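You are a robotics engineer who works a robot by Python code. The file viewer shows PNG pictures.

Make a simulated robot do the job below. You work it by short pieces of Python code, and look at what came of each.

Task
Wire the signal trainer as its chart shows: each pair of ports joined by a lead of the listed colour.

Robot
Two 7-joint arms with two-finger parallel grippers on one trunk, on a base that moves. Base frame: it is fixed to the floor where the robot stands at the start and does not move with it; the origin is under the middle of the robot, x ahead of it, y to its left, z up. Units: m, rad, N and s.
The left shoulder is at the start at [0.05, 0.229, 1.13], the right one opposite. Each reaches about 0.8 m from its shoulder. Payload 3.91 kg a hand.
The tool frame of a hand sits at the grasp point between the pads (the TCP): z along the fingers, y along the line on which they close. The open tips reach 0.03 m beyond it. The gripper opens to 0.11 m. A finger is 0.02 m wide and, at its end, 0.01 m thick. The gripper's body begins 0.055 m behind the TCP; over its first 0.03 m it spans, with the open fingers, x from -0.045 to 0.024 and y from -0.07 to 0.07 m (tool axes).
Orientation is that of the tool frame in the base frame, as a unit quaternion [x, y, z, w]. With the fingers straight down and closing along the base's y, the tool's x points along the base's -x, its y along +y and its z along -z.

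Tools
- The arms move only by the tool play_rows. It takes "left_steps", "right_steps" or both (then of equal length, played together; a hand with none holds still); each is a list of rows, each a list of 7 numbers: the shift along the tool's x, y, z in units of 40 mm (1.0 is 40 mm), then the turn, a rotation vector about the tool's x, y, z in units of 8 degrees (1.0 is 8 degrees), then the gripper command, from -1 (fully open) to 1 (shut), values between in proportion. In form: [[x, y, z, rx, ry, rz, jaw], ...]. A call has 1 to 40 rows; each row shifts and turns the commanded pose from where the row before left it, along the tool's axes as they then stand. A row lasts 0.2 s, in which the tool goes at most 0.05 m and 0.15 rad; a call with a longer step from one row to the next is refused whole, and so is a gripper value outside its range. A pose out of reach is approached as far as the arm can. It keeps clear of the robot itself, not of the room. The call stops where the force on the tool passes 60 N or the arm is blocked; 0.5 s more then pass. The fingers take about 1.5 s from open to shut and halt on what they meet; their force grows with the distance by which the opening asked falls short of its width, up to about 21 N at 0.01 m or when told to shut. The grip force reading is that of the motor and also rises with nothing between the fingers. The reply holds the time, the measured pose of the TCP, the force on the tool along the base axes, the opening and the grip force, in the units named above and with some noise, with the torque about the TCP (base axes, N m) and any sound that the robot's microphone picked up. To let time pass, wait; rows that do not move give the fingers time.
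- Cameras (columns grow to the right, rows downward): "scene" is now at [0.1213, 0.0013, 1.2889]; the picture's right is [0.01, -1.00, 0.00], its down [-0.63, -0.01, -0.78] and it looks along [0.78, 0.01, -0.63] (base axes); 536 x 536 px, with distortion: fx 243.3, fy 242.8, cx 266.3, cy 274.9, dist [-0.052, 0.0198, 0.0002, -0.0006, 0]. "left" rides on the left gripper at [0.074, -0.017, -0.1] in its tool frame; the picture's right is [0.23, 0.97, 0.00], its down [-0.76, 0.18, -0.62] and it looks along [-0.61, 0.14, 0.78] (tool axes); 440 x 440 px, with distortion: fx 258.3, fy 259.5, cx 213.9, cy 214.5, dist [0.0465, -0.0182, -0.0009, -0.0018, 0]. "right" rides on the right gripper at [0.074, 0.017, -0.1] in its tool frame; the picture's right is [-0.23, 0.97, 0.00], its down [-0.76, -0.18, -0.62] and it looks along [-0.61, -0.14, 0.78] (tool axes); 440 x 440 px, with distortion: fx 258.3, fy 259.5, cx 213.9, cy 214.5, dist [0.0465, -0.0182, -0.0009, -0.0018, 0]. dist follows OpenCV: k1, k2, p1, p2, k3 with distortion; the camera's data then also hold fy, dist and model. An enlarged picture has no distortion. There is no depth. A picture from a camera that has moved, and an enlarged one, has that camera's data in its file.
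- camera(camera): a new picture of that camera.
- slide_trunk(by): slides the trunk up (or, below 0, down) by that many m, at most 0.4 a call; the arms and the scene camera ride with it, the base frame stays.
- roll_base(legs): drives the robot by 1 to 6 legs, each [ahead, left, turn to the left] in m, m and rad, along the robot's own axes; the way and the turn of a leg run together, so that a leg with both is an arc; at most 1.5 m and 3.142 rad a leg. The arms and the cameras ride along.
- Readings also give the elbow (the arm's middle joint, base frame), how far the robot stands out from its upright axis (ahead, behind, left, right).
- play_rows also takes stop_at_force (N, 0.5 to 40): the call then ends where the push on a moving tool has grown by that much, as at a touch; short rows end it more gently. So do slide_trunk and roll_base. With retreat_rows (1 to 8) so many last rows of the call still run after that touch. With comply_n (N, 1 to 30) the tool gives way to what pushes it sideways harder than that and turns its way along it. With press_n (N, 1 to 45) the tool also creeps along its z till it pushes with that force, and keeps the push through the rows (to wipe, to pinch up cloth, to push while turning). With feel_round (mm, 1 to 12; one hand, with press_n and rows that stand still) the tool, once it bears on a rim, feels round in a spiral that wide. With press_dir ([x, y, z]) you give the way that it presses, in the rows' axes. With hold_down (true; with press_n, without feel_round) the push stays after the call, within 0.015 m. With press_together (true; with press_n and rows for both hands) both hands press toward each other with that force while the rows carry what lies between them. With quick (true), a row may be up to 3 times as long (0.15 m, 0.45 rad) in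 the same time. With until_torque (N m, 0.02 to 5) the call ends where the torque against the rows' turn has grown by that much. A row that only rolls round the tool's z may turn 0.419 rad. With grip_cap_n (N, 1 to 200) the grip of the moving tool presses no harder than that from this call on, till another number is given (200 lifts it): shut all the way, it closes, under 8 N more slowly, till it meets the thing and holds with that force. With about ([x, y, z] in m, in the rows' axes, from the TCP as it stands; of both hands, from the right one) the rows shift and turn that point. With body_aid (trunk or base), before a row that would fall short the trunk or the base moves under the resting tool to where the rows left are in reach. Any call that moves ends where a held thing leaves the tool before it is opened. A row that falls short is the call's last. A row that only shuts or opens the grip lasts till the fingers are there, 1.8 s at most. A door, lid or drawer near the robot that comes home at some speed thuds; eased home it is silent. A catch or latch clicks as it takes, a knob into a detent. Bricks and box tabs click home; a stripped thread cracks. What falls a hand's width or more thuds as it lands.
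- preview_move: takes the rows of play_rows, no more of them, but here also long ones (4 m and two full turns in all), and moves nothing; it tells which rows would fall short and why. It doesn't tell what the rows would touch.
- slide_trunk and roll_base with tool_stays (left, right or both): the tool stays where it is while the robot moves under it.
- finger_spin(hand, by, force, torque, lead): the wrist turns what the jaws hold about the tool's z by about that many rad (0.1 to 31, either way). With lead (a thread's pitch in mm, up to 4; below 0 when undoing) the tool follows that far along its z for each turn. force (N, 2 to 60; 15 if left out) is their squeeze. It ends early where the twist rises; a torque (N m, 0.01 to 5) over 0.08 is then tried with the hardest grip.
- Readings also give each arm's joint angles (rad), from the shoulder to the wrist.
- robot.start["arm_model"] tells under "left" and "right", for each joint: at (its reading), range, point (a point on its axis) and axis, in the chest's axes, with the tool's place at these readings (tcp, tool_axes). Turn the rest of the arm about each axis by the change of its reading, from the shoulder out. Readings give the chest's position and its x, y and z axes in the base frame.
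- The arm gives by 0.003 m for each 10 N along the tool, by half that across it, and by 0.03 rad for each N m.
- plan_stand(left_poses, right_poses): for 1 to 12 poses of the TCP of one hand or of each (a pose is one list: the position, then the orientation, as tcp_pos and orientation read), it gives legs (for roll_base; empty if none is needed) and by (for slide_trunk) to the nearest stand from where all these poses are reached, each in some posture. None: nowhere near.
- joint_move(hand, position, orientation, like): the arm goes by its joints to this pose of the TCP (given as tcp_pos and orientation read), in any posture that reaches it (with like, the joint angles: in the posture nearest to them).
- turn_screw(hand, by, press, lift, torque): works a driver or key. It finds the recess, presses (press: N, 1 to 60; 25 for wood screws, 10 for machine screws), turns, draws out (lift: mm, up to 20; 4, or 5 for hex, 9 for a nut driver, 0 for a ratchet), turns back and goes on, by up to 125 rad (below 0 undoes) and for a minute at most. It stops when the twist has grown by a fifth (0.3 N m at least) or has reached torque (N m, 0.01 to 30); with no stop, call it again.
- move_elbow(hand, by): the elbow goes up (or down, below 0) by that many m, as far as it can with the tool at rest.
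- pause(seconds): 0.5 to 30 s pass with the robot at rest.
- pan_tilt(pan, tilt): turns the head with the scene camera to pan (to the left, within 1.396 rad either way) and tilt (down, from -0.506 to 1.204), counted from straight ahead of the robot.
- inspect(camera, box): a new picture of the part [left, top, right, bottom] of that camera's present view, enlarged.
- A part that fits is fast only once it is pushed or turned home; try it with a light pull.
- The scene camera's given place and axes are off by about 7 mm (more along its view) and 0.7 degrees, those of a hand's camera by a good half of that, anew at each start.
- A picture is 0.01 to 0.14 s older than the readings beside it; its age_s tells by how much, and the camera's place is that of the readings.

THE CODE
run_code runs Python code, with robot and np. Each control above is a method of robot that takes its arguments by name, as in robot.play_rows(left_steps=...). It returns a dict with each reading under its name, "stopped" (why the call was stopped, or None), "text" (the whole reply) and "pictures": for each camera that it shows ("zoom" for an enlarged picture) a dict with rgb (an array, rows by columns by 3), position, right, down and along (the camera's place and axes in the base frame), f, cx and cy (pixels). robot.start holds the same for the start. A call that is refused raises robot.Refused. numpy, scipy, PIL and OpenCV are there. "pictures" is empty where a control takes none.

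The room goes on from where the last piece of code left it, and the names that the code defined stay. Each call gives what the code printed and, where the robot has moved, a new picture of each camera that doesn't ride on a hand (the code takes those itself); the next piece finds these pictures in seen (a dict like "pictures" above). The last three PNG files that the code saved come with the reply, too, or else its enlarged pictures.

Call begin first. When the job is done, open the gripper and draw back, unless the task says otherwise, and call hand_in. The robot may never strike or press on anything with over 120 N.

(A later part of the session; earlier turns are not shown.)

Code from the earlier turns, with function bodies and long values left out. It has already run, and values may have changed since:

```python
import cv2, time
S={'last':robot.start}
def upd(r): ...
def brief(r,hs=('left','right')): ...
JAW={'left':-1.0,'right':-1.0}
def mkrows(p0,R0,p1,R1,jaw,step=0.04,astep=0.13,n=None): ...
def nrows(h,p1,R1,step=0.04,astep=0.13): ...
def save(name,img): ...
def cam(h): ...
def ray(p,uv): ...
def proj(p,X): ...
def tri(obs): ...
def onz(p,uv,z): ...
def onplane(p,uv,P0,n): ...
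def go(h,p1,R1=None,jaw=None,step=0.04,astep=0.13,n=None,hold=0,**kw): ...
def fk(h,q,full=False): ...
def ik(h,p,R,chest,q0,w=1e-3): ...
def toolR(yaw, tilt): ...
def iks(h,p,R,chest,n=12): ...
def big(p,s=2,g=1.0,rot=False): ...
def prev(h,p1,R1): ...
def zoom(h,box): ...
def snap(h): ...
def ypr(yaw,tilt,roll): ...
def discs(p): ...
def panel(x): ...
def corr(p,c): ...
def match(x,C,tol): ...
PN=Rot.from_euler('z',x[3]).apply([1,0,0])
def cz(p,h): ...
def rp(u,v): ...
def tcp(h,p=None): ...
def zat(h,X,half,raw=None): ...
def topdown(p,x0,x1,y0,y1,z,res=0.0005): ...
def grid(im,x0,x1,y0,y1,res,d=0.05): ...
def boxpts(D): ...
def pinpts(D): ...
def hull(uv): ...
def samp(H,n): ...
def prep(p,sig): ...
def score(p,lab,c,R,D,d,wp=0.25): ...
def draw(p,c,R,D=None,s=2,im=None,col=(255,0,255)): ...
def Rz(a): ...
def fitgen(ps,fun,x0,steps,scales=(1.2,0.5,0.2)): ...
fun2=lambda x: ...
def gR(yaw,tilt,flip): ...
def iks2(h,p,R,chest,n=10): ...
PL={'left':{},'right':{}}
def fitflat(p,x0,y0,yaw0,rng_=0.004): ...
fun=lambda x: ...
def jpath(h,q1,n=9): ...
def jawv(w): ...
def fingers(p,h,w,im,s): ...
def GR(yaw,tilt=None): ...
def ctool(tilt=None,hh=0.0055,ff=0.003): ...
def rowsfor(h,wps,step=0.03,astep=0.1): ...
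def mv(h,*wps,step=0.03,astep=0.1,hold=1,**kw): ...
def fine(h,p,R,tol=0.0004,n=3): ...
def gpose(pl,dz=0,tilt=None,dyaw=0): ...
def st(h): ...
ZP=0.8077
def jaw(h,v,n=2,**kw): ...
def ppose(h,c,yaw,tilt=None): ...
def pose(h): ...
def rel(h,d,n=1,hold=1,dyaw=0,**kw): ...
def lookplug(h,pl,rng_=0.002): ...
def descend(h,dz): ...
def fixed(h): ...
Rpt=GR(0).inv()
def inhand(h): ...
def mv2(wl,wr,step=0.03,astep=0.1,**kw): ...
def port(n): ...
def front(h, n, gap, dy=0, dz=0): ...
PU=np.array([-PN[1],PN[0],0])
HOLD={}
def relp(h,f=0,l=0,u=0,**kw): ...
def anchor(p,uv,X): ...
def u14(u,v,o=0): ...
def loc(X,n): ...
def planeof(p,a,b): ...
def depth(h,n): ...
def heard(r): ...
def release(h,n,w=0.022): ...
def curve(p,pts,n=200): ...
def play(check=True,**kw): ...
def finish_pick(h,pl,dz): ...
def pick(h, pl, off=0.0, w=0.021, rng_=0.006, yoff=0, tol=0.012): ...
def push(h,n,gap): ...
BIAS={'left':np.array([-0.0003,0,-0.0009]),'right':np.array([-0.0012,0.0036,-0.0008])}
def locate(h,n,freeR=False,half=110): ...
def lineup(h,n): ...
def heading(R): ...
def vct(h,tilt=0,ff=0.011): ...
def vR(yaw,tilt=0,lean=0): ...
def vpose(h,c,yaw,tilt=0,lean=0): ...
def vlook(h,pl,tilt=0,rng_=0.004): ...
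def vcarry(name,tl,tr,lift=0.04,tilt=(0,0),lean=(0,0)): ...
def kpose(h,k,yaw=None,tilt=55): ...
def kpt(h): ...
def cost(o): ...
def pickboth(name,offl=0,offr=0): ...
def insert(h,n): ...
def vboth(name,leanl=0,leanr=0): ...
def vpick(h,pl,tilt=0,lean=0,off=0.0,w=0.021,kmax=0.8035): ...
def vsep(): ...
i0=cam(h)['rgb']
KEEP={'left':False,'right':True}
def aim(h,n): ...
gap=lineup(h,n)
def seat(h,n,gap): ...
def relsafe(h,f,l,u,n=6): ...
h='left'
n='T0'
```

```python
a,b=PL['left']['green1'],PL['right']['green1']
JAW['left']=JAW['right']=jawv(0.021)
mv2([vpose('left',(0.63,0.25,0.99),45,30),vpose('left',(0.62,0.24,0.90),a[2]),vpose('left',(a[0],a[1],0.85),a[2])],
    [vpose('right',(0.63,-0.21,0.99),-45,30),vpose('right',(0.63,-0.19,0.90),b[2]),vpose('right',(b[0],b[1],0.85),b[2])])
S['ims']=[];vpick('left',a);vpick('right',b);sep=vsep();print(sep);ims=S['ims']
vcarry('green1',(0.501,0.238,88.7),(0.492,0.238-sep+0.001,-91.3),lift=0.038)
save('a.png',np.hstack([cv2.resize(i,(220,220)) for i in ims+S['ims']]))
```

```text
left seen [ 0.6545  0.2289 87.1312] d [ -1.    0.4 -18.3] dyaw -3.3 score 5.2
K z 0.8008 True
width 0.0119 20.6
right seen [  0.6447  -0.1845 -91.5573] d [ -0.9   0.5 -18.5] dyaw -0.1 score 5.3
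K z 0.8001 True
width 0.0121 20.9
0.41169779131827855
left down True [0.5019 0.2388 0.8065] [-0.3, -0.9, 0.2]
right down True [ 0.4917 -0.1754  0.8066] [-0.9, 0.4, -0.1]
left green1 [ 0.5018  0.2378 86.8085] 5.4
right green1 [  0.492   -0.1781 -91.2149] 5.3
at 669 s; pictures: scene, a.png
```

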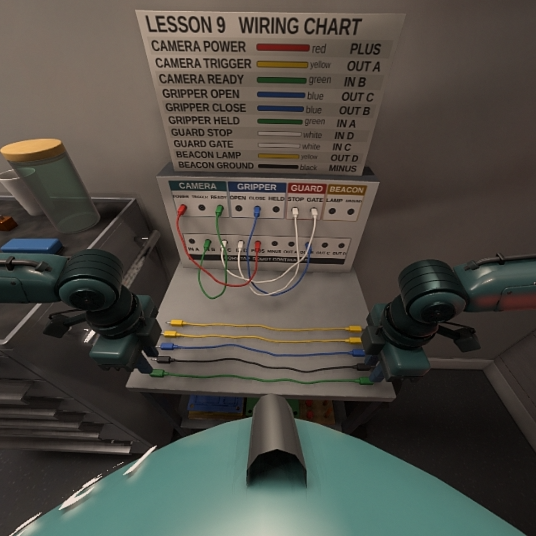

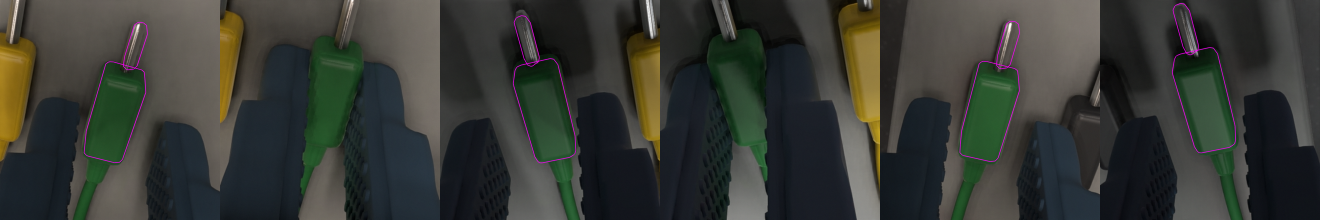

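```python
def pickboth(name,offl=0,offr=0,yoff=0,w=0.021):
    h='left';pl=PL[h][name];ims=[]
    JAW[h]=jawv(w)
    mv(h,ppose(h,(0.61,0.24,0.93),25),ppose(h,(min(pl[0]+0.02,0.60),0.24,0.89),65),ppose(h,(pl[0],pl[1],ZP+0.06),pl[2]-yoff))
    pick(h,pl,off=offl,yoff=-yoff,w=w);ims+=S['ims']
    mv(h,ppose(h,(min(pl[0]+0.015,0.6),pl[1]-0.02,0.86),60),ppose(h,(np.clip(pl[0]+0.04,0.58,0.605),pl[1]-0.043,0.875),20))
    h='right';pl=PL[h][name]+[0,0.002,2];JAW[h]=jawv(w)
    mv(h,ppose(h,(0.61,-0.2,0.93),-25),ppose(h,(min(pl[0]+0.02,0.60),-0.19,0.89),-65),ppose(h,(pl[0],pl[1],ZP+0.06),pl[2]+yoff))
    pick(h,pl,off=offr,yoff=yoff,w=w);ims+=S['ims']
    save('b.png',np.hstack([cv2.resize(i,(220,220)) for i in ims]))
    for h in('left','right'): HOLD[h]=inhand(h)[3]
mv2([vpose('left',(0.58,0.24,0.92),45,35)],[vpose('right',(0.59,-0.21,0.93),-45,35)])
mv('right',ppose('right',(0.65,-0.22,0.97),0))
PL['right']['yellow1']+=[0,0.002,0]
pickboth('yellow1')
mv2([ppose('left',(0.61,0.18,0.95),20),ppose('left',(0.66,0.17,1.02),5),ppose('left',(0.70,0.15,1.04),0)],
    [ppose('right',(0.59,-0.13,0.93),-50),ppose('right',(0.66,-0.08,1.03),-10),front('right','B6',0.03,-0.02,0.135)])
save('a.png',big(cam('right'),1.6))
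```

```text
left seen [ 0.5913  0.2369 89.5298] d [ -2.5   0.5 -23.1] dyaw 1.3 score 8.5
left seen [ 0.5926  0.2363 89.4914] d [ -0.5  -0.  -13.6] dyaw 0.3 score 7.8
K z 0.8000 True
width 0.0123 20.8
inhand [ 0.2 -0. ] 7.8
right seen [  0.5825  -0.1771 -82.7706] d [ -3.1  -2.6 -20.9] dyaw 5.8 score 5.8
right seen [  0.5823  -0.176  -82.9168] d [ -0.8   0.6 -13.8] dyaw -0.3 score 6.6
K z 0.7996 True
width 0.012 21.0
inhand [2.1 0.4] 4.6
at 704 s; pictures: scene, b.png, a.png
```

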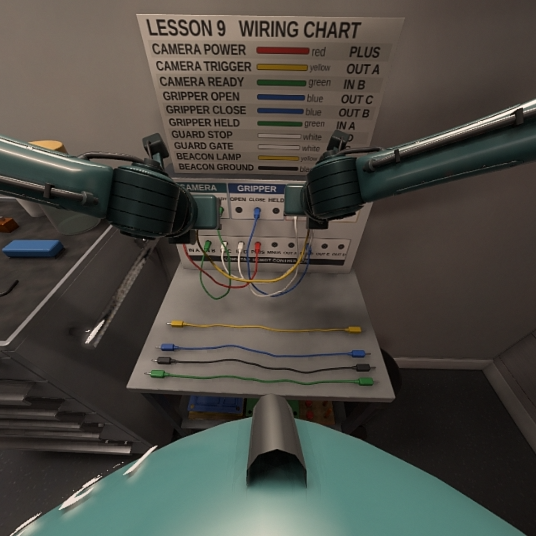

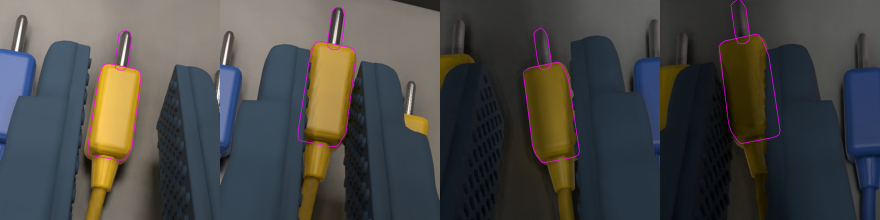

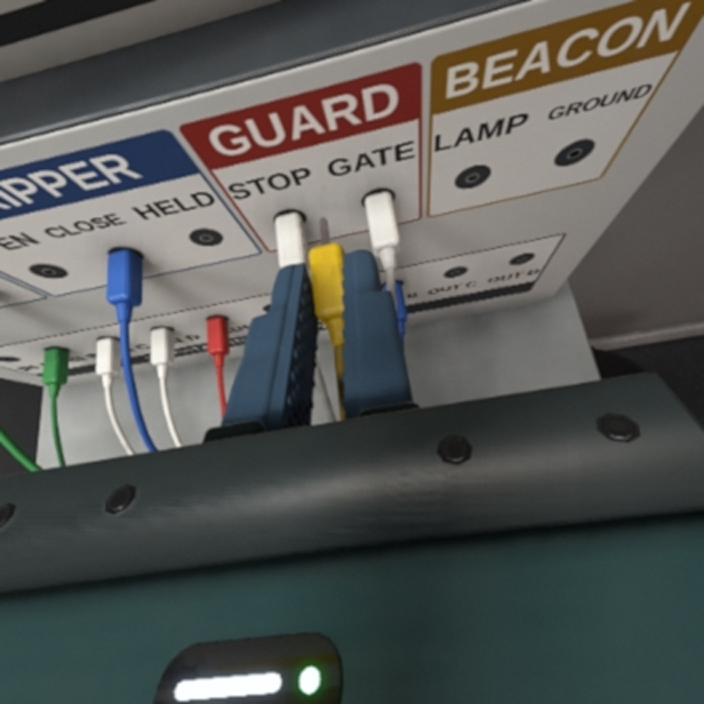

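```python
h='right';n='B6'
mv(h,front(h,n,0.03,-0.02,0.07),step=0.006,stop_at_force=4);st(h);i0=cam(h)['rgb']
mv(h,front(h,n,0.018,-0.019,0.02),step=0.006,stop_at_force=4);st(h);i1=cam(h)['rgb']
save('a.png',np.hstack([i0,i1,cam('left')['rgb']]))
```

```text
right tcp [ 0.7304 -0.0609  0.9896] F [0.0, 0.3, -0.8] [-0.17, -0.12, 0.21] w 0.012 g 20.9 q [2.026, 0.374, -2.211, 1.936, 0.747, -1.108, -1.187] el [0.5018, -0.3049, 1.2525]
right tcp [ 0.7443 -0.0618  0.9388] F [0.1, -0.7, 0.1] [-0.17, -0.12, 0.21] w 0.012 g 20.4 q [1.868, 0.36, -2.208, 1.85, 0.618, -1.114, -1.171] el [0.5181, -0.3002, 1.2083]
at 709 s; pictures: scene, a.png
```

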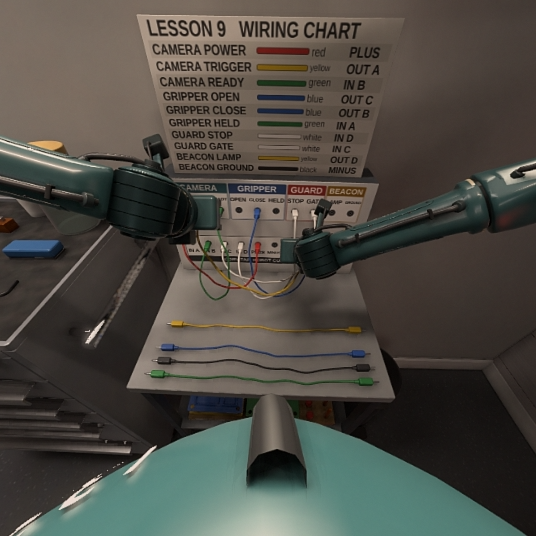

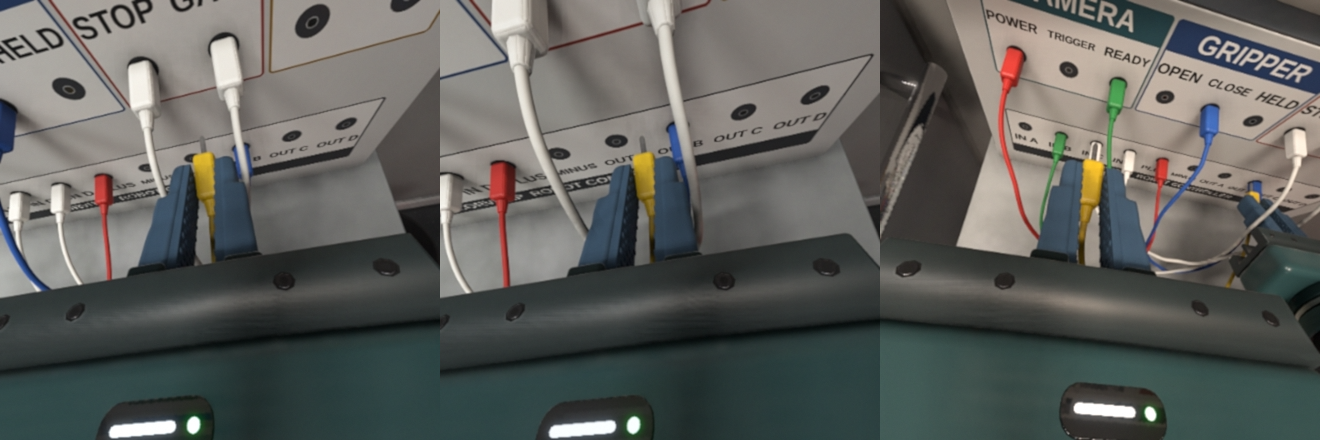

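```python
mv(h,front(h,n,0.016,0.001,0.014),front(h,n,0.012,0.001,-0.001),step=0.006,stop_at_force=4);st(h)
gap=lineup(h,n);i0=cam(h)['rgb'];i1=S['ims'][0]
S['out']=[];seat(h,n,gap)
relsafe(h,-0.025,-0.019,0.022);i2=cam(h)['rgb']
relsafe(h,-0.025,0,0.11,11);mv(h,ppose(h,(0.68,-0.2,1.05),0))
save('a.png',np.hstack([cv2.resize(i,(330,330)) for i in[i0,i1]+S['out']+[i2]]))
```

```text
right tcp [ 0.7513 -0.0416  0.9177] F [-0.4, 0.1, -0.4] [-0.17, -0.12, 0.21] w 0.012 g 21.5 q [1.798, 0.291, -2.199, 1.773, 0.583, -1.121, -1.14] el [0.5269, -0.2845, 1.1889]
right B6 inhand [2.  0.5] port-tip [8.47 0.92 0.13] shift [-0.6  4.1 -2. ] sdz 0.07 inl 114/114
right B6 inhand [2.1 0.4] port-tip [4.76 0.13 0.  ] shift [-0.8  3.2 -0.8] sdz 0.07 inl 114/114
[(4.9, [-3.5, 1.0, -1.5], ''), (8.0, [-6.4, 1.0, -0.7], ''), (9.7, [-10.9, 0.2, -0.1], ''), (12.1, [-8.3, 0.2, -0.2], 'heard: snap'), (14.1, [-11.4, -0.2, 1.5], ''), (14.1, [-14.4, -1.2, 1.9], '')]
pull [np.float64(0.0), np.float64(2.13)] rest F [ 2.33  0.91 -2.44] port rel. to nominal plug face [ 2.43  0.04 -0.15] shift [-1.2  3.2 -0.6] sdz 0.07 inl 104/105
at 735 s; pictures: scene, a.png
```

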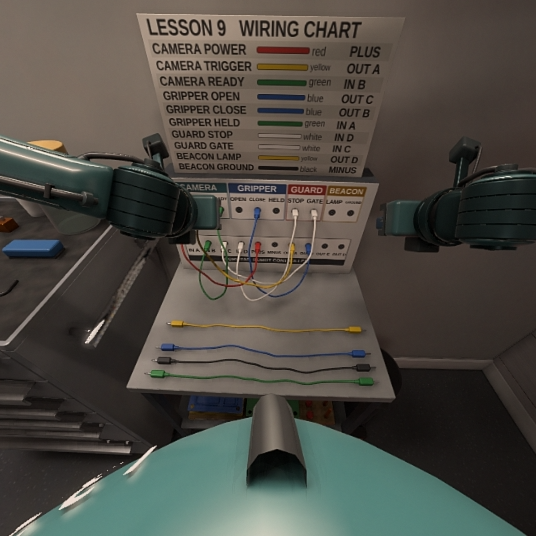

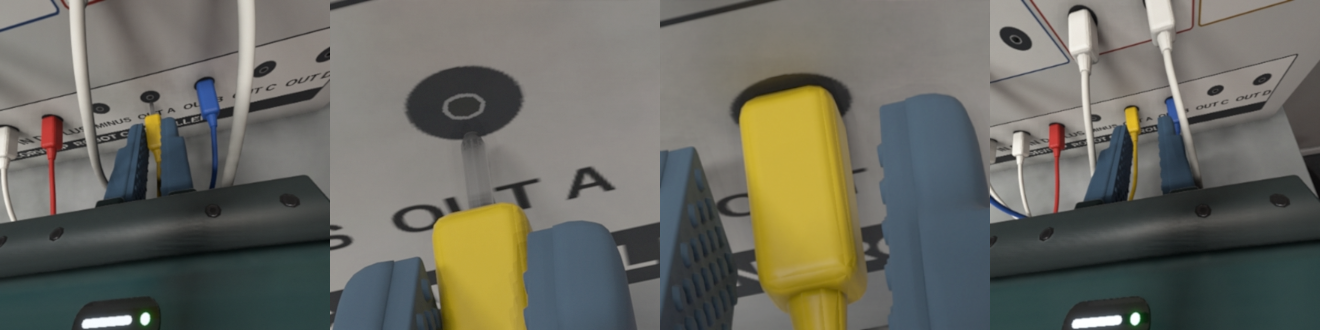

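```python
h='left';n='T1';S['out']=[];KEEP['left']=True
mv(h,front(h,n,0.04,0,0.025));mv(h,front(h,n,0.012),step=0.006,stop_at_force=4)
insert(h,n)
relp(h,-0.04,0,0.03,n=3);mv(h,ppose(h,(0.68,0.26,1.06),0))
zs=zat('scene',[0.75,0.02,0.93],105)
save('a.png',np.hstack([np.vstack([cv2.resize(i,(268,268)) for i in S['out']]),big(zs,1,0.8)]))
```

```text
left T1 inhand [0.2 0. ] port-tip [10.38  1.92  0.85] shift [-1.  -0.6 -0.9] sdz 0.08 inl 102/106
left T1 inhand [0.2 0.1] port-tip [5.48 0.05 0.09] shift [-1.  -1.4  0.2] sdz 0.08 inl 101/106
[(7.0, [-2.8, 0.1, -0.2], ''), (8.9, [-6.2, 0.9, 1.2], ''), (11.2, [-10.9, 1.3, 0.5], ''), (14.7, [-8.2, 0.8, -0.0], 'heard: snap'), (15.4, [-10.9, 1.6, 0.6], ''), (15.2, [-15.6, 2.1, 0.7], '')]
pull [np.float64(4.27)] rest F [ 0.36 -0.08  0.01] port rel. to nominal plug face [0.28 0.12 0.01] shift [-0.3 -0.3  0.8] sdz 0.08 inl 82/87
at 755 s; pictures: scene, a.png
```

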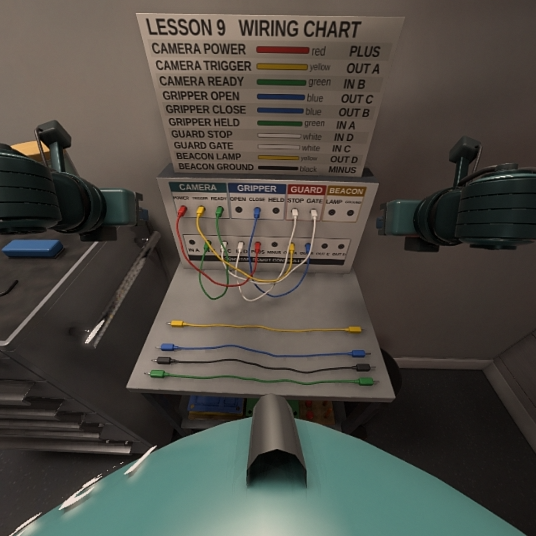

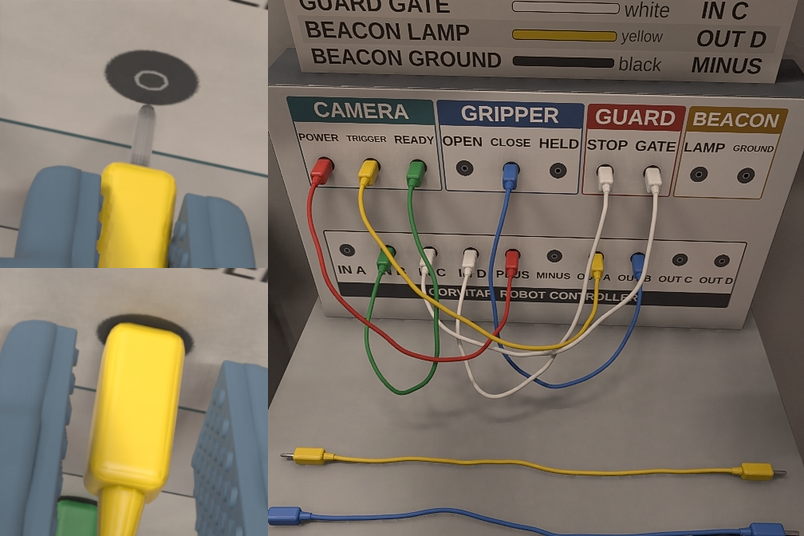

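```python
mv2([ppose('left',(0.65,0.25,0.98),10)],[ppose('right',(0.66,-0.22,0.99),0)])
pickboth('blue2')
mv2([ppose('left',(0.61,0.18,0.95),20),ppose('left',(0.66,0.12,1.02),5),ppose('left',(0.70,0.06,1.04),0),None],
    [ppose('right',(0.59,-0.13,0.93),-50),ppose('right',(0.66,-0.14,1.02),-10),front('right','B8',0.04,-0.025,0.10),front('right','B8',0.025,-0.025,0.03)])
h='right';n='B8';S['out']=[]
mv(h,front(h,n,0.012,0.001,-0.001),step=0.006,stop_at_force=4);i0=cam(h)['rgb']
insert(h,n)
relsafe(h,-0.025,-0.025,0.025);relsafe(h,-0.02,-0.01,0.06,6);mv(h,ppose(h,(0.68,-0.22,1.05),0))
save('a.png',np.hstack([cv2.resize(i0,(300,300))]+S['out']))
```

```text
left seen [ 0.562   0.234  91.0449] d [ -3.9   0.7 -21.8] dyaw 0.9 score 7.0
left seen [ 0.5614  0.2349 91.7134] d [  0.4  -0.3 -15.1] dyaw 0.7 score 7.2
K z 0.8002 True
width 0.012 20.9
inhand [-0.1 -0. ] 7.2
right seen [  0.5536  -0.175  -85.0566] d [ -2.9  -2.6 -22.4] dyaw 3.3 score 5.0
right seen [  0.5525  -0.1747 -85.4773] d [  0.2  -0.2 -14.2] dyaw -0.2 score 5.7
K z 0.8005 True
width 0.0121 21.1
inhand [0.5 0.3] 5.3
right B8 inhand [0.5 0.3] port-tip [10.68  0.64  0.42] shift [-0.9  3.6 -0.3] sdz 0.08 inl 123/125
right B8 inhand [0.5 0.4] port-tip [4.88 0.47 0.66] shift [-0.7  3.8 -1.9] sdz 0.09 inl 123/124
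[(5.7, [-2.9, -0.6, -0.1], ''), (8.5, [-6.1, 0.5, 1.2], ''), (9.6, [-11.0, -0.4, 1.8], ''), (13.2, [-8.0, -1.1, 0.8], 'heard: snap'), (13.7, [-13.4, -1.5, 1.6], '')]
pull [] rest F [ 0.24 -0.09  0.23] port rel. to nominal plug face [ 0.92 -0.03 -0.37] shift [-1.3  2.9 -1.2] sdz 0.09 inl 104/106
at 806 s; pictures: scene, b.png, a.png
```

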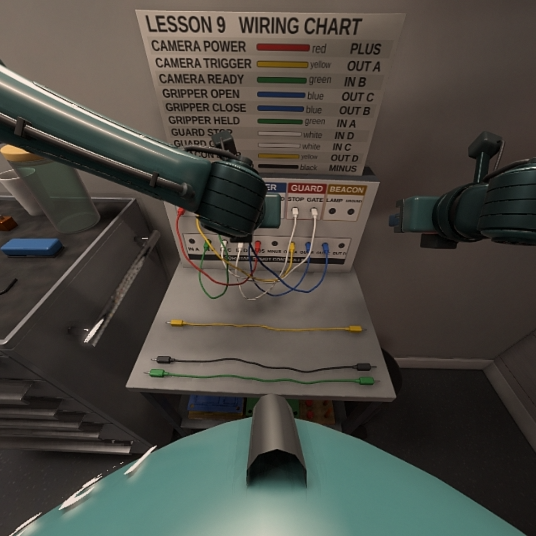

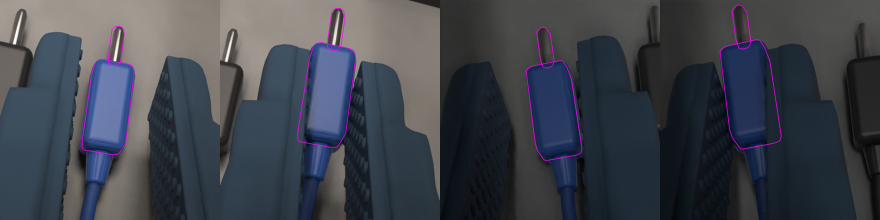

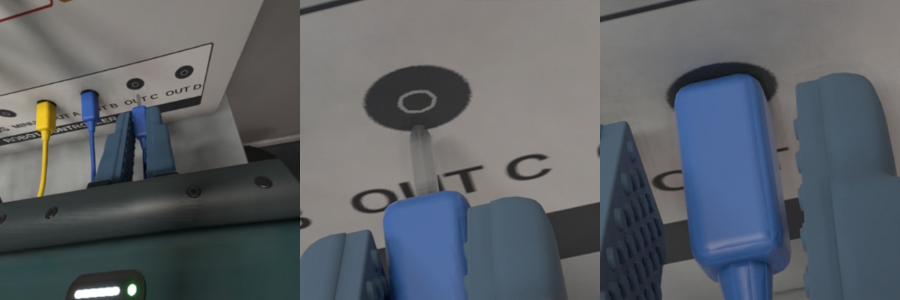

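```python
h='left';n='T3';S['out']=[]
mv(h,front(h,n,0.04,0,0.025));mv(h,front(h,n,0.012),step=0.006,stop_at_force=4)
insert(h,n)
relp(h,-0.04,0,0.03,n=3);mv(h,ppose(h,(0.68,0.24,1.06),0))
PL['right']['yellow2']+=[0,0.003,0]
a,b=PL['left']['yellow2'],PL['right']['yellow2']
JAW['left']=JAW['right']=jawv(0.021)
mv2([vpose('left',(0.62,0.26,0.99),45,30),vpose('left',(0.60,0.24,0.90),a[2]),vpose('left',(a[0],a[1],0.85),a[2])],
    [vpose('right',(0.62,-0.21,0.99),-45,30),vpose('right',(0.60,-0.19,0.90),b[2]),vpose('right',(b[0],b[1],0.85),b[2])])
S['ims']=[];vpick('left',a);vpick('right',b);sep=vsep();print(sep)
vcarry('yellow2',(0.57,0.234,88.7),(0.561,0.234-sep+0.001,-91.3),lift=0.025)
save('a.png',np.hstack([cv2.resize(i,(260,260)) for i in S['out']+S['ims']]))
```

```text
left T3 inhand [-0.2 -0. ] port-tip [11.59  0.69 -0.4 ] shift [ 0.1  0.5 -1.1] sdz 0.08 inl 103/107
left T3 inhand [-0.1 -0.1] port-tip [ 5.32  0.24 -0.21] shift [-0.3 -0.5 -0.5] sdz 0.09 inl 104/108
[(4.0, [-3.8, 0.3, 0.1], ''), (7.0, [-5.3, 0.4, 0.2], ''), (9.7, [-10.1, 1.5, 0.6], ''), (12.7, [-7.6, 0.8, -0.2], 'heard: snap'), (14.1, [-10.6, 1.6, 0.2], ''), (13.6, [-15.5, 2.7, 1.0], '')]
pull [] rest F [ 0.82 -0.29  0.14] port rel. to nominal plug face [ 0.02  0.14 -0.05] shift [-0.4 -0.4 -0.5] sdz 0.09 inl 84/87
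left seen [ 0.6235  0.2296 85.6262] d [ -1.7   0.3 -18. ] dyaw -2.3 score 6.0
K z 0.8001 True
width 0.0119 21.0
right seen [  0.6136  -0.184  -91.2398] d [ -1.1  -2.3 -16.5] dyaw -0.6 score 6.0
K z 0.7993 True
width 0.0122 21.3
0.41638765945545747
left down True [0.5703 0.2323 0.8064] [-0.4, 0.4, 0.3]
right down True [ 0.5602 -0.1816  0.8072] [-0.3, 0.3, 0.8]
left yellow2 [ 0.5715  0.2322 87.4673] 6.6
right yellow2 [  0.5604  -0.1822 -91.0474] 6.2
at 853 s; pictures: scene, a.png
```

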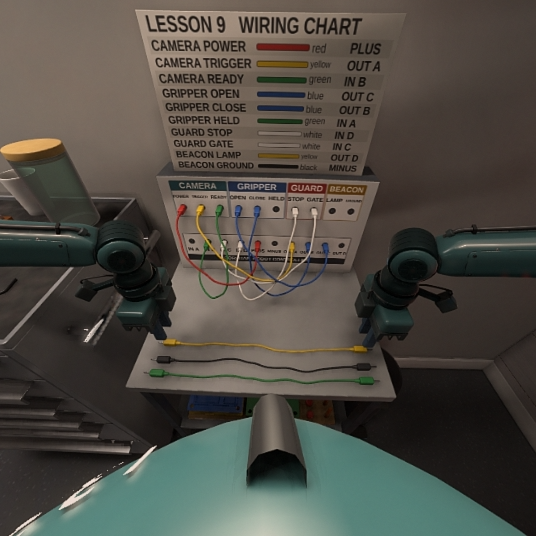

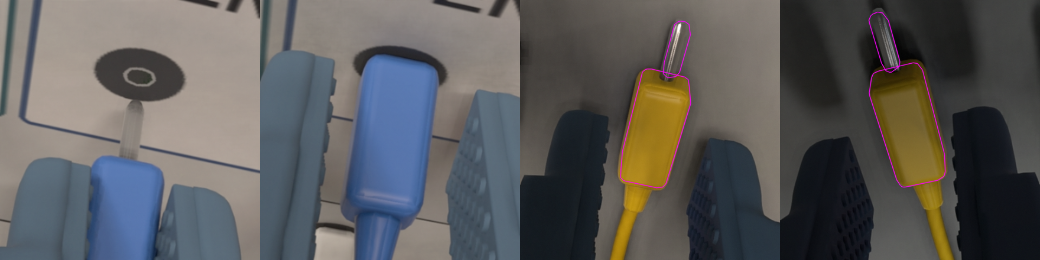

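```python
mv2([vpose('left',(0.59,0.24,0.92),45,35)],[vpose('right',(0.59,-0.21,0.93),-45,35)])
mv('right',ppose('right',(0.65,-0.23,0.98),0))
pickboth('yellow2')
mv2([ppose('left',(0.61,0.18,0.95),20),ppose('left',(0.66,0.09,1.03),0),ppose('left',(0.70,0.02,1.05),0),None],
    [ppose('right',(0.59,-0.13,0.93),-50),ppose('right',(0.66,-0.16,1.02),-10),front('right','B9',0.04,-0.015,0.10),front('right','B9',0.025,-0.01,0.03)])
h='right';n='B9';S['out']=[]
mv(h,front(h,n,0.012,0.001,-0.001),step=0.006,stop_at_force=4);i0=cam(h)['rgb']
insert(h,n)
relsafe(h,-0.025,-0.02,0.025);relsafe(h,-0.02,-0.02,0.06,6);mv(h,ppose(h,(0.68,-0.33,1.05),0))
save('a.png',np.hstack([cv2.resize(i0,(300,300))]+S['out']))
h='left';n='T8'
print(robot.preview_move(left_steps=rowsfor(h,[front(h,n,0.06,0.03,0.045),front(h,n,0.012),front(h,n,-0.025)]))['text'])
```

```text
left seen [ 0.571   0.2302 89.1422] d [ -4.7  -0.1 -21.9] dyaw 1.6 score 6.7
left seen [ 0.5711  0.231  89.463 ] d [ -0.1  -0.5 -13.5] dyaw 0.7 score 8.2
K z 0.8001 True
width 0.0119 20.9
inhand [ 0.5 -0. ] 8.4
right seen [  0.562   -0.1794 -84.1309] d [ -1.8   1.  -22. ] dyaw 4.9 score 6.1
right seen [  0.5605  -0.1775 -84.8085] d [ -0.5   0.4 -14.2] dyaw -0.7 score 6.9
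K z 0.8005 True
width 0.0125 21.5
inhand [1.5 0.6] 6.1
right B9 inhand [1.4 0.5] port-tip [ 9.49  0.9  -0.51] shift [-1.8  3.6 -2. ] sdz 0.17 inl 76/77
right B9 inhand [1.4 0.4] port-tip [4.78 0.68 0.63] shift [-1.9  2.4 -1.7] sdz 0.17 inl 74/76
[(5.2, [-2.4, 0.1, 0.2], ''), (8.6, [-7.0, -0.6, 0.6], ''), (12.0, [-8.8, -0.9, 1.0], ''), (14.6, [-8.2, -0.9, 1.1], 'heard: snap'), (14.6, [-11.6, -1.6, 1.3], '')]
pull [np.float64(2.22)] rest F [ 0.74 -0.18  0.3 ] port rel. to nominal plug face [ 1.97  0.3  -0.54] shift [-0.9  3.6 -1.4] sdz 0.15 inl 58/59
every row is in reach
at 909 s; pictures: scene, b.png, a.png
```

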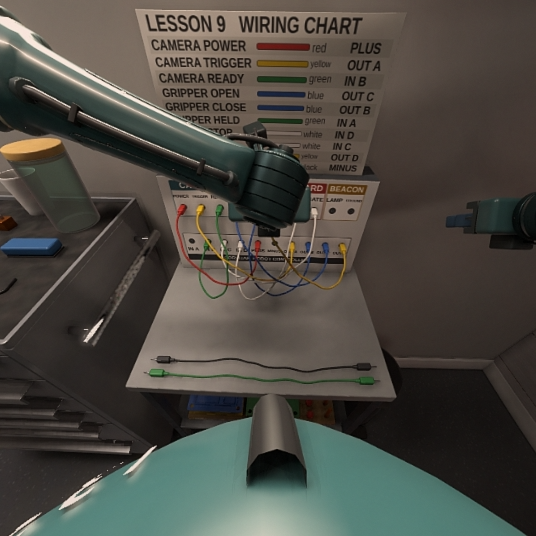

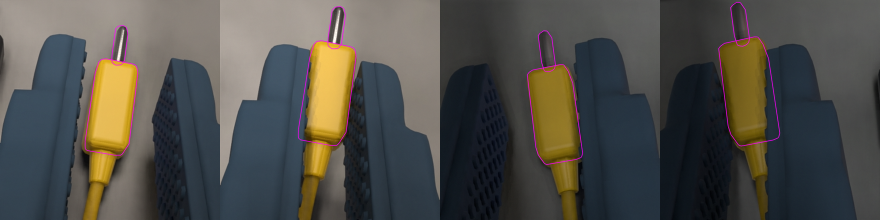

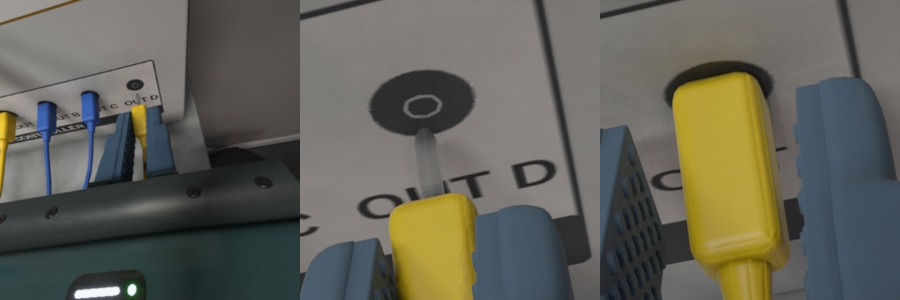

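```python
S['out']=[]
mv(h,front(h,n,0.06,0.03,0.045),front(h,n,0.04,0,0.02));mv(h,front(h,n,0.012),step=0.006,stop_at_force=4);st(h)
insert(h,n)
relp(h,-0.04,0,0.03,n=3);mv(h,ppose(h,(0.69,0.05,1.06),0),ppose(h,(0.68,0.24,1.05),0),ppose(h,(0.65,0.25,0.98),10))
save('a.png',np.hstack(S['out']))
mv('right',ppose('right',(0.65,-0.24,0.99),0))
pickboth('black')
```

```text
left tcp [ 0.7487 -0.1292  1.0187] F [0.1, 0.6, -0.2] [-0.06, 0.07, 0.17] w 0.0119 g 20.4 q [1.93, -0.279, -2.018, 1.223, 1.075, -1.15, -1.419] el [0.5078, 0.1473, 1.2251]
left T8 inhand [0.5 0.1] port-tip [ 9.72 -0.82 -0.34] shift [-1.6 -0.1 -1.2] sdz 0.09 inl 124/125
left T8 inhand [0.5 0. ] port-tip [ 5.03  0.02 -0.37] shift [-0.4 -0.9 -0.5] sdz 0.10 inl 121/123
[(4.9, [-2.6, 1.0, 0.0], ''), (7.7, [-5.3, 2.0, 0.1], ''), (9.7, [-10.4, 3.2, 0.3], ''), (12.5, [-8.4, 3.0, 0.2], 'heard: snap'), (13.0, [-9.1, 3.2, 0.2], ''), (13.4, [-13.7, 5.0, -0.6], '')]
pull [np.float64(1.71)] rest F [ 0.32 -0.02  0.55] port rel. to nominal plug face [ 0.75  0.18 -0.15] shift [-1.5 -1.2 -0.6] sdz 0.10 inl 105/105
left seen [ 0.5311  0.234  90.5811] d [ -2.5  -0.  -21.8] dyaw 1.1 score 7.4
left seen [ 0.5303  0.2332 90.4703] d [ -0.1   0.3 -15.3] dyaw 0.1 score 7.5
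K z 0.8006 True
width 0.0121 21.2
inhand [-0.  -0.1] 7.2
right seen [  0.5224  -0.1765 -86.1958] d [ -3.2  -1.2 -21.8] dyaw 1.1 score 4.9
right seen [  0.5213  -0.1758 -86.5859] d [ -0.3   0.7 -14.4] dyaw -0.2 score 5.7
K z 0.8001 True
width 0.012 21.0
inhand [2.  0.5] 5.2
at 957 s; pictures: scene, a.png, b.png
```

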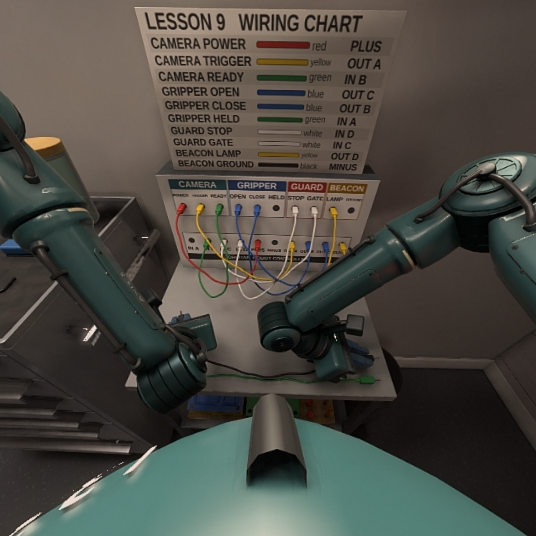

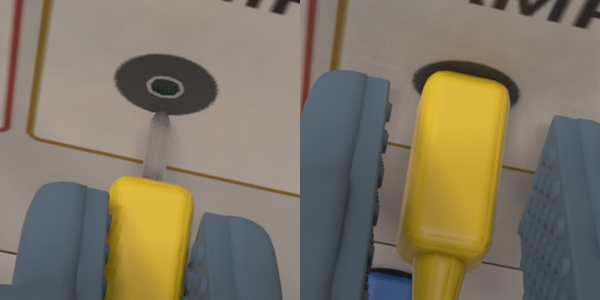

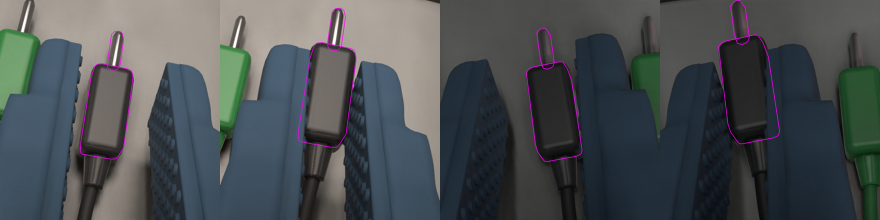

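```python
mv2([ppose('left',(0.60,0.18,0.95),20),ppose('left',(0.66,0.07,1.03),0),front('left','B5',0.03,0,0.135)],
    [ppose('right',(0.57,-0.13,0.93),-50),ppose('right',(0.66,-0.16,1.03),-10),ppose('right',(0.70,-0.19,1.03),0)])
h='left';n='B5';i0=cam(h)['rgb']
mv(h,front(h,n,0.025,0,0.06),front(h,n,0.012,0,0.0),step=0.006,stop_at_force=4);st(h)
i1=cam(h)['rgb'];gap=lineup(h,n)
save('a.png',np.hstack([i0,i1]+S['ims']))
```

```text
left tcp [0.7507 0.0013 0.9195] F [-0.2, 0.2, -0.8] [-0.08, -0.25, -0.09] w 0.0121 g 20.7 q [1.848, 0.033, -2.224, 1.614, 0.742, -1.075, -1.121] el [0.5335, 0.2449, 1.1981]
left B5 inhand [-0.1 -0.1] port-tip [12.04  0.15  0.11] shift [-0.8 -0.  -0.2] sdz 0.08 inl 105/105
left B5 inhand [ 0.1 -0.1] port-tip [4.5  0.03 0.27] shift [-0.8 -0.2  0.1] sdz 0.10 inl 100/106
at 968 s; pictures: scene, a.png
```

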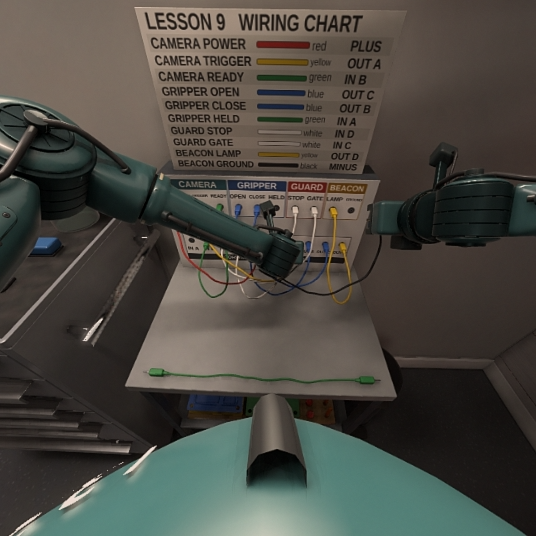

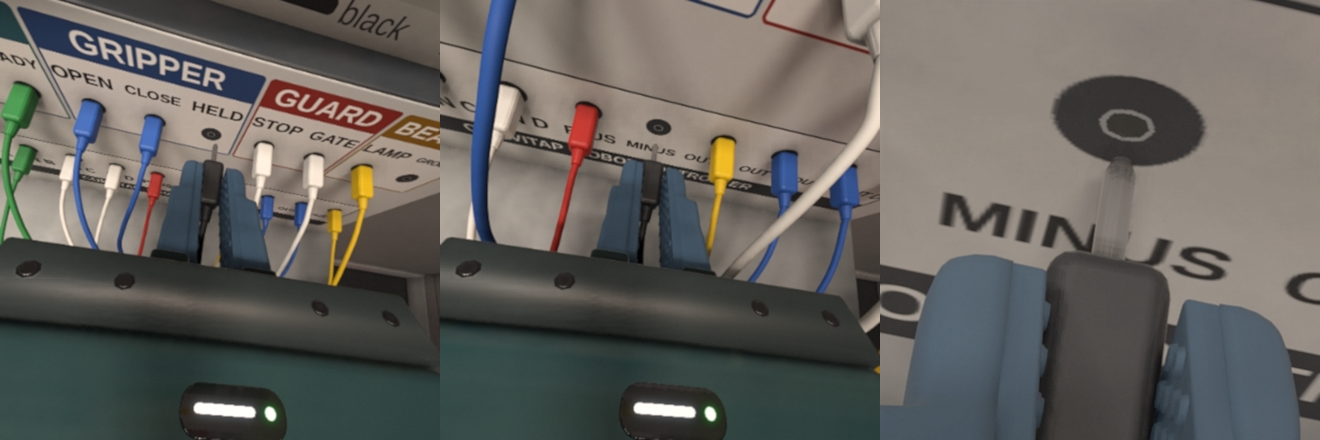

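```python
S['out']=[];seat(h,n,gap)
relsafe(h,-0.025,0,0.03);relsafe(h,-0.025,0,0.10,10);mv(h,ppose(h,(0.68,0.24,1.05),0))
h='right';n='T9'
mv(h,front(h,n,0.04,0,0.02));mv(h,front(h,n,0.012,0.001),step=0.006,stop_at_force=4)
insert(h,n)
relp(h,-0.04,0,0.03,n=3);mv(h,ppose(h,(0.68,-0.24,1.05),0))
save('a.png',np.hstack(S['out']))
```

```text
[(5.2, [-3.7, 0.9, -0.2], ''), (7.9, [-5.0, 1.4, 0.5], ''), (9.4, [-10.0, 2.8, 1.0], ''), (11.3, [-8.7, 2.3, -0.5], ''), (14.6, [-9.4, 2.4, -0.5], 'heard: snap'), (14.6, [-12.2, 3.2, -0.4], '')]
pull [np.float64(-0.12), np.float64(2.5)] rest F [ 1.87 -0.38 -0.92] port rel. to nominal plug face [0.14 0.17 0.06] shift [-1.1 -0.4 -0.3] sdz 0.10 inl 89/91
right T9 inhand [1.9 0.4] port-tip [ 9.79  0.61 -0.7 ] shift [-0.5  2.7 -1.5] sdz 0.17 inl 73/75
right T9 inhand [1.7 0.5] port-tip [ 4.81  0.53 -0.6 ] shift [-2.1  3.1 -1.7] sdz 0.17 inl 73/73
[(6.1, [-2.3, -0.9, 1.1], ''), (6.8, [-6.3, -1.3, 1.4], ''), (11.8, [-8.3, -1.0, 1.5], ''), (12.9, [-8.3, -0.9, 2.0], 'heard: snap'), (12.9, [-11.5, -1.6, 2.3], ''), (12.8, [-16.8, -2.4, 2.1], '')]
pull [np.float64(2.86)] rest F [ 0.39 -1.13  2.5 ] port rel. to nominal plug face [ 2.56  0.24 -0.74] shift [-0.6  4.  -1.9] sdz 0.15 inl 58/62
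at 1010 s; pictures: scene, a.png
```

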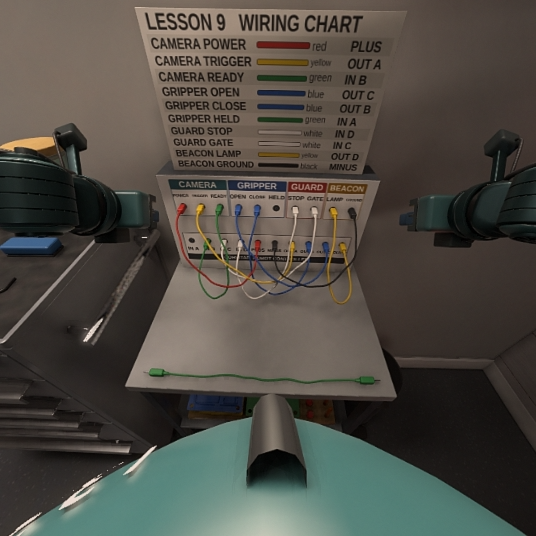

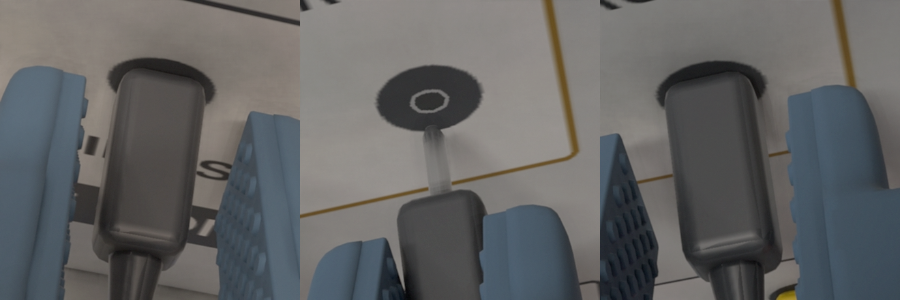

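```python
mv2([ppose('left',(0.65,0.25,0.98),10)],[ppose('right',(0.66,-0.23,0.99),0)])
pickboth('green1')
mv2([ppose('left',(0.60,0.20,0.95),20),ppose('left',(0.66,0.245,1.01),0),front('left','B0',0.04,0.035,0.09),front('left','B0',0.025,0.035,0.02)],
    [ppose('right',(0.55,-0.11,0.93),-50),ppose('right',(0.66,-0.01,1.03),-10),ppose('right',(0.70,0.03,1.04),0),None])
h='left';n='B0'
mv(h,front(h,n,0.012,0,0.0),step=0.006,stop_at_force=4);st(h)
i1=cam(h)['rgb'];gap=lineup(h,n)
save('a.png',np.hstack([i1]+S['ims']))
```

```text
left seen [ 0.5024  0.2365 89.2845] d [ -2.8   0.6 -20.5] dyaw 2.6 score 7.4
left seen [ 0.5014  0.238  89.7444] d [ -0.3   0.3 -16.4] dyaw 0.3 score 7.3
K z 0.8001 True
width 0.0118 20.9
inhand [ 1.3 -0. ] 7.7
right seen [  0.495   -0.1703 -96.2146] d [  0.8   6.1 -21.3] dyaw -7.0 score 4.4
right seen [  0.4943  -0.1701 -90.1763] d [ -2.3  -0.6 -15.9] dyaw 6.3 score 5.1
K z 0.8000 True
width 0.0119 21.2
inhand [1.  0.4] 5.6
left tcp [0.7564 0.2196 0.9196] F [-0.4, -0.8, -0.4] [-0.19, 0.11, -0.15] w 0.0118 g 21.3 q [1.77, 0.77, -2.159, 1.909, 0.424, -0.922, -1.408] el [0.4607, 0.4533, 1.1645]
left B0 inhand [1.2 0. ] port-tip [11.78  1.11 -0.8 ] shift [-0.6 -0.4 -0.2] sdz 0.19 inl 67/69
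left B0 inhand [ 1.2 -0. ] port-tip [5.58 0.55 0.81] shift [-0.3 -0.1 -0.1] sdz 0.20 inl 66/67
at 1045 s; pictures: scene, b.png, a.png
```

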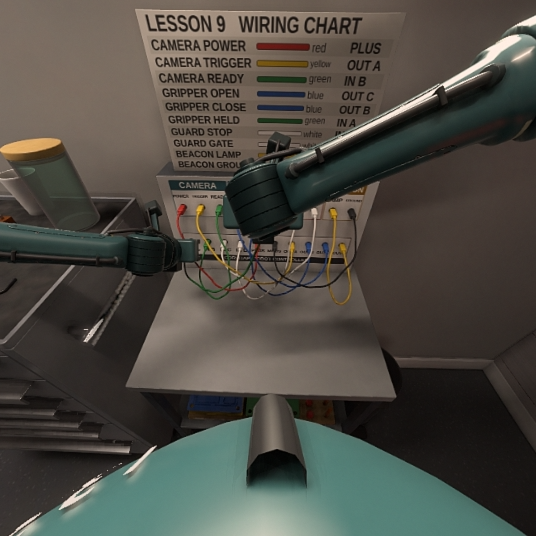

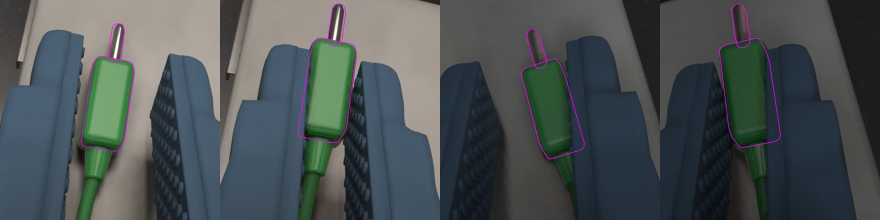

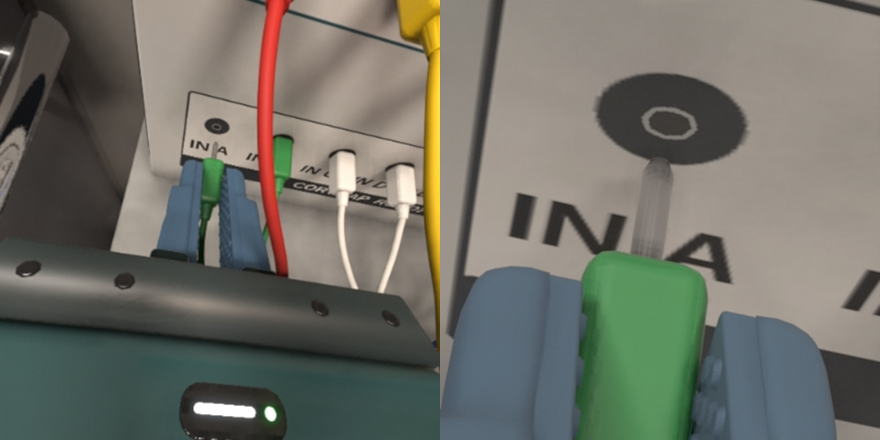

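```python
e3,im,z=aim(h,n);relp(h,0,e3[1]*0.7,e3[2]*0.7);gap=e3[0]
S['out']=[];seat(h,n,gap)
relsafe(h,-0.025,0.03,0.025);relsafe(h,-0.025,0.005,0.09,9);mv(h,ppose(h,(0.68,0.28,1.06),0))
h='right';n='T5'
mv(h,front(h,n,0.04,0,0.025));mv(h,front(h,n,0.012,0.001),step=0.006,stop_at_force=4)
insert(h,n)
relp(h,-0.04,0,0.03,n=3);mv(h,ppose(h,(0.68,-0.26,1.06),0))
zs=zat('scene',[0.76,0.02,0.94],108)
save('b.png',np.hstack(S['out']));save('a.png',big(zs,1.6,0.8))
```

```text
left B0 inhand [ 1.3 -0.1] port-tip [ 5.37 -0.25 -0.57] shift [ 0.4  0.7 -1. ] sdz 0.18 inl 64/67
[(4.4, [-4.1, 0.3, 0.6], ''), (7.6, [-5.4, 0.5, 0.8], ''), (9.5, [-10.2, 1.9, 1.7], ''), (11.7, [-8.4, 0.7, -0.0], 'heard: snap'), (13.2, [-11.0, 1.2, -0.1], ''), (13.2, [-13.8, 1.6, 0.3], '')]
pull [np.float64(1.49), np.float64(4.47)] rest F [ 0.17  0.12 -2.26] port rel. to nominal plug face [1.35 0.18 0.09] shift [-0.1 -0.3 -0.1] sdz 0.18 inl 51/53
right T5 inhand [0.8 0.4] port-tip [ 9.95 -0.23 -1.51] shift [-1.3  4.4 -1.1] sdz 0.07 inl 104/106
right T5 inhand [0.8 0.4] port-tip [ 5.41 -0.34 -0.3 ] shift [-1.9  4.6 -0.4] sdz 0.08 inl 104/106
[(6.1, [-2.5, 1.1, -0.6], ''), (8.2, [-6.3, 0.0, -0.2], ''), (11.1, [-8.3, 0.7, 0.3], ''), (13.3, [-8.0, 0.5, 0.2], 'heard: snap'), (13.4, [-12.2, -0.2, 0.9], '')]
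pull [np.float64(2.26)] rest F [-0.01  0.58  0.04] port rel. to nominal plug face [1.15 0.1  0.03] shift [-0.9  4.1 -0.8] sdz 0.07 inl 88/90
at 1087 s; pictures: scene, b.png, a.png
```

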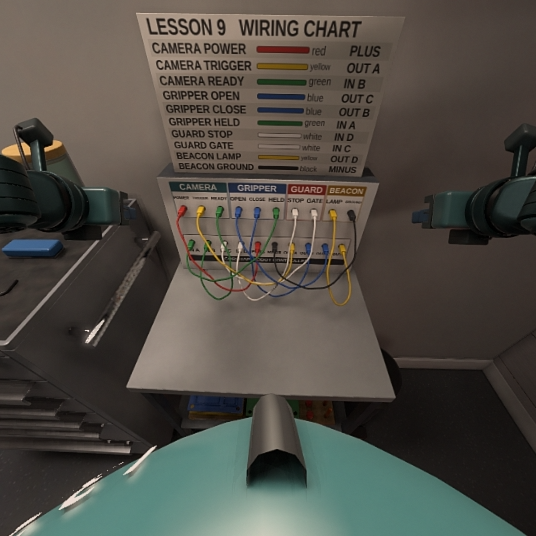

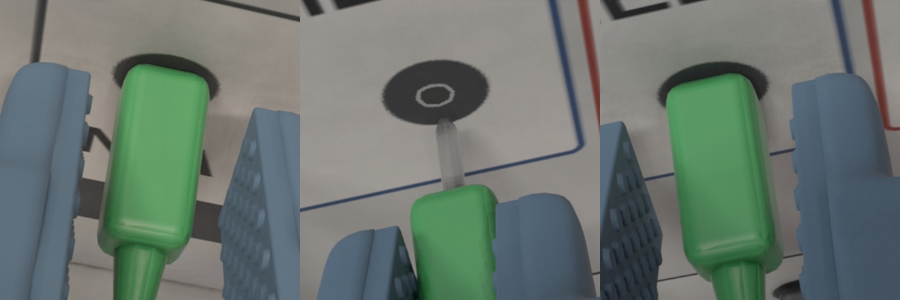

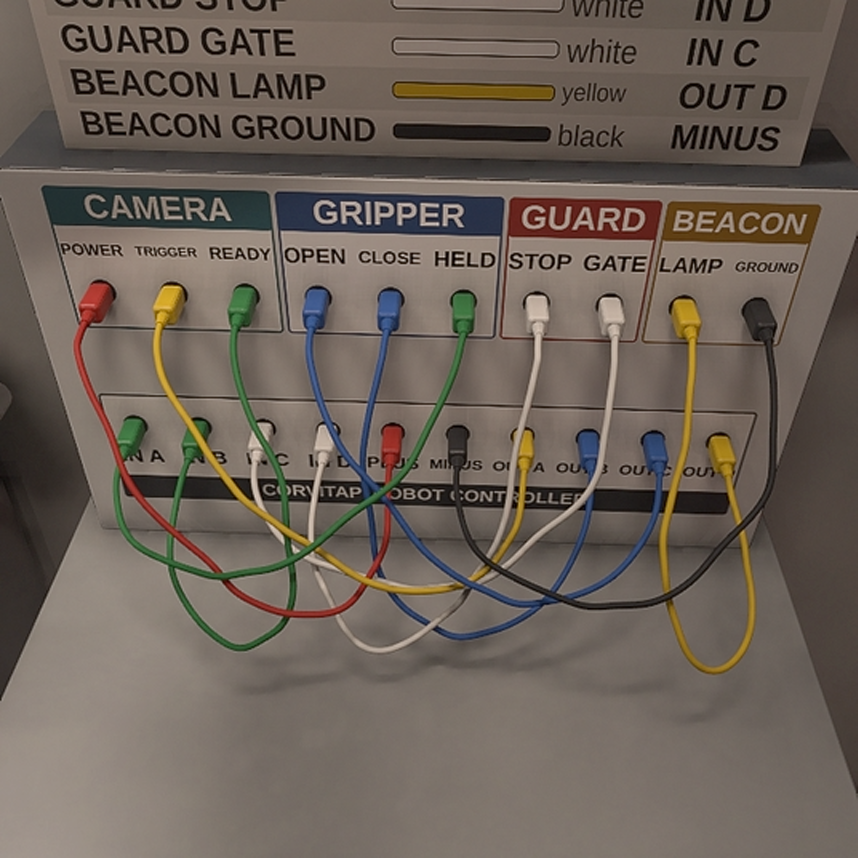

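```python
tiles={}
def tile(h,n):
    z=zat(h,port(n)-PN*0.008,37);uv=proj(z,port(n)+BIAS[h]-PN*0.008)[0];s=0.02*z['f']/np.linalg.norm(port(n)-z['position'])
    im=cv2.getRectSubPix(big(z,1,0.7),(int(2*s),int(2*s)),(float(uv[0]),float(uv[1])));im=cv2.resize(im,(130,130),interpolation=cv2.INTER_CUBIC)
    cv2.putText(im,n,(2,12),0,0.4,(255,0,255),1);tiles[n]=im
for h,ys in(('left',((0.21,(0,1,2)),(0.09,(3,4)))),('right',((-0.03,(5,6)),(-0.16,(7,8,9))))):
    for y,ids in ys:
        mv(h,ppose(h,(0.745,y,1.065),0),hold=2)
        for i in ids:
            tile(h,'T%d'%i);tile(h,'B%d'%i)
    mv(h,ppose(h,(0.68,0.28 if h=='left' else -0.26,1.06),0))
save('a.png',np.vstack([np.hstack([tiles[r+str(i)] for i in range(10)]) for r in'TB']))
save('b.png',big(zoom('scene',[130,5,410,285]),1.5,0.8))
```

```text
at 1097 s; pictures: scene, a.png, b.png
```

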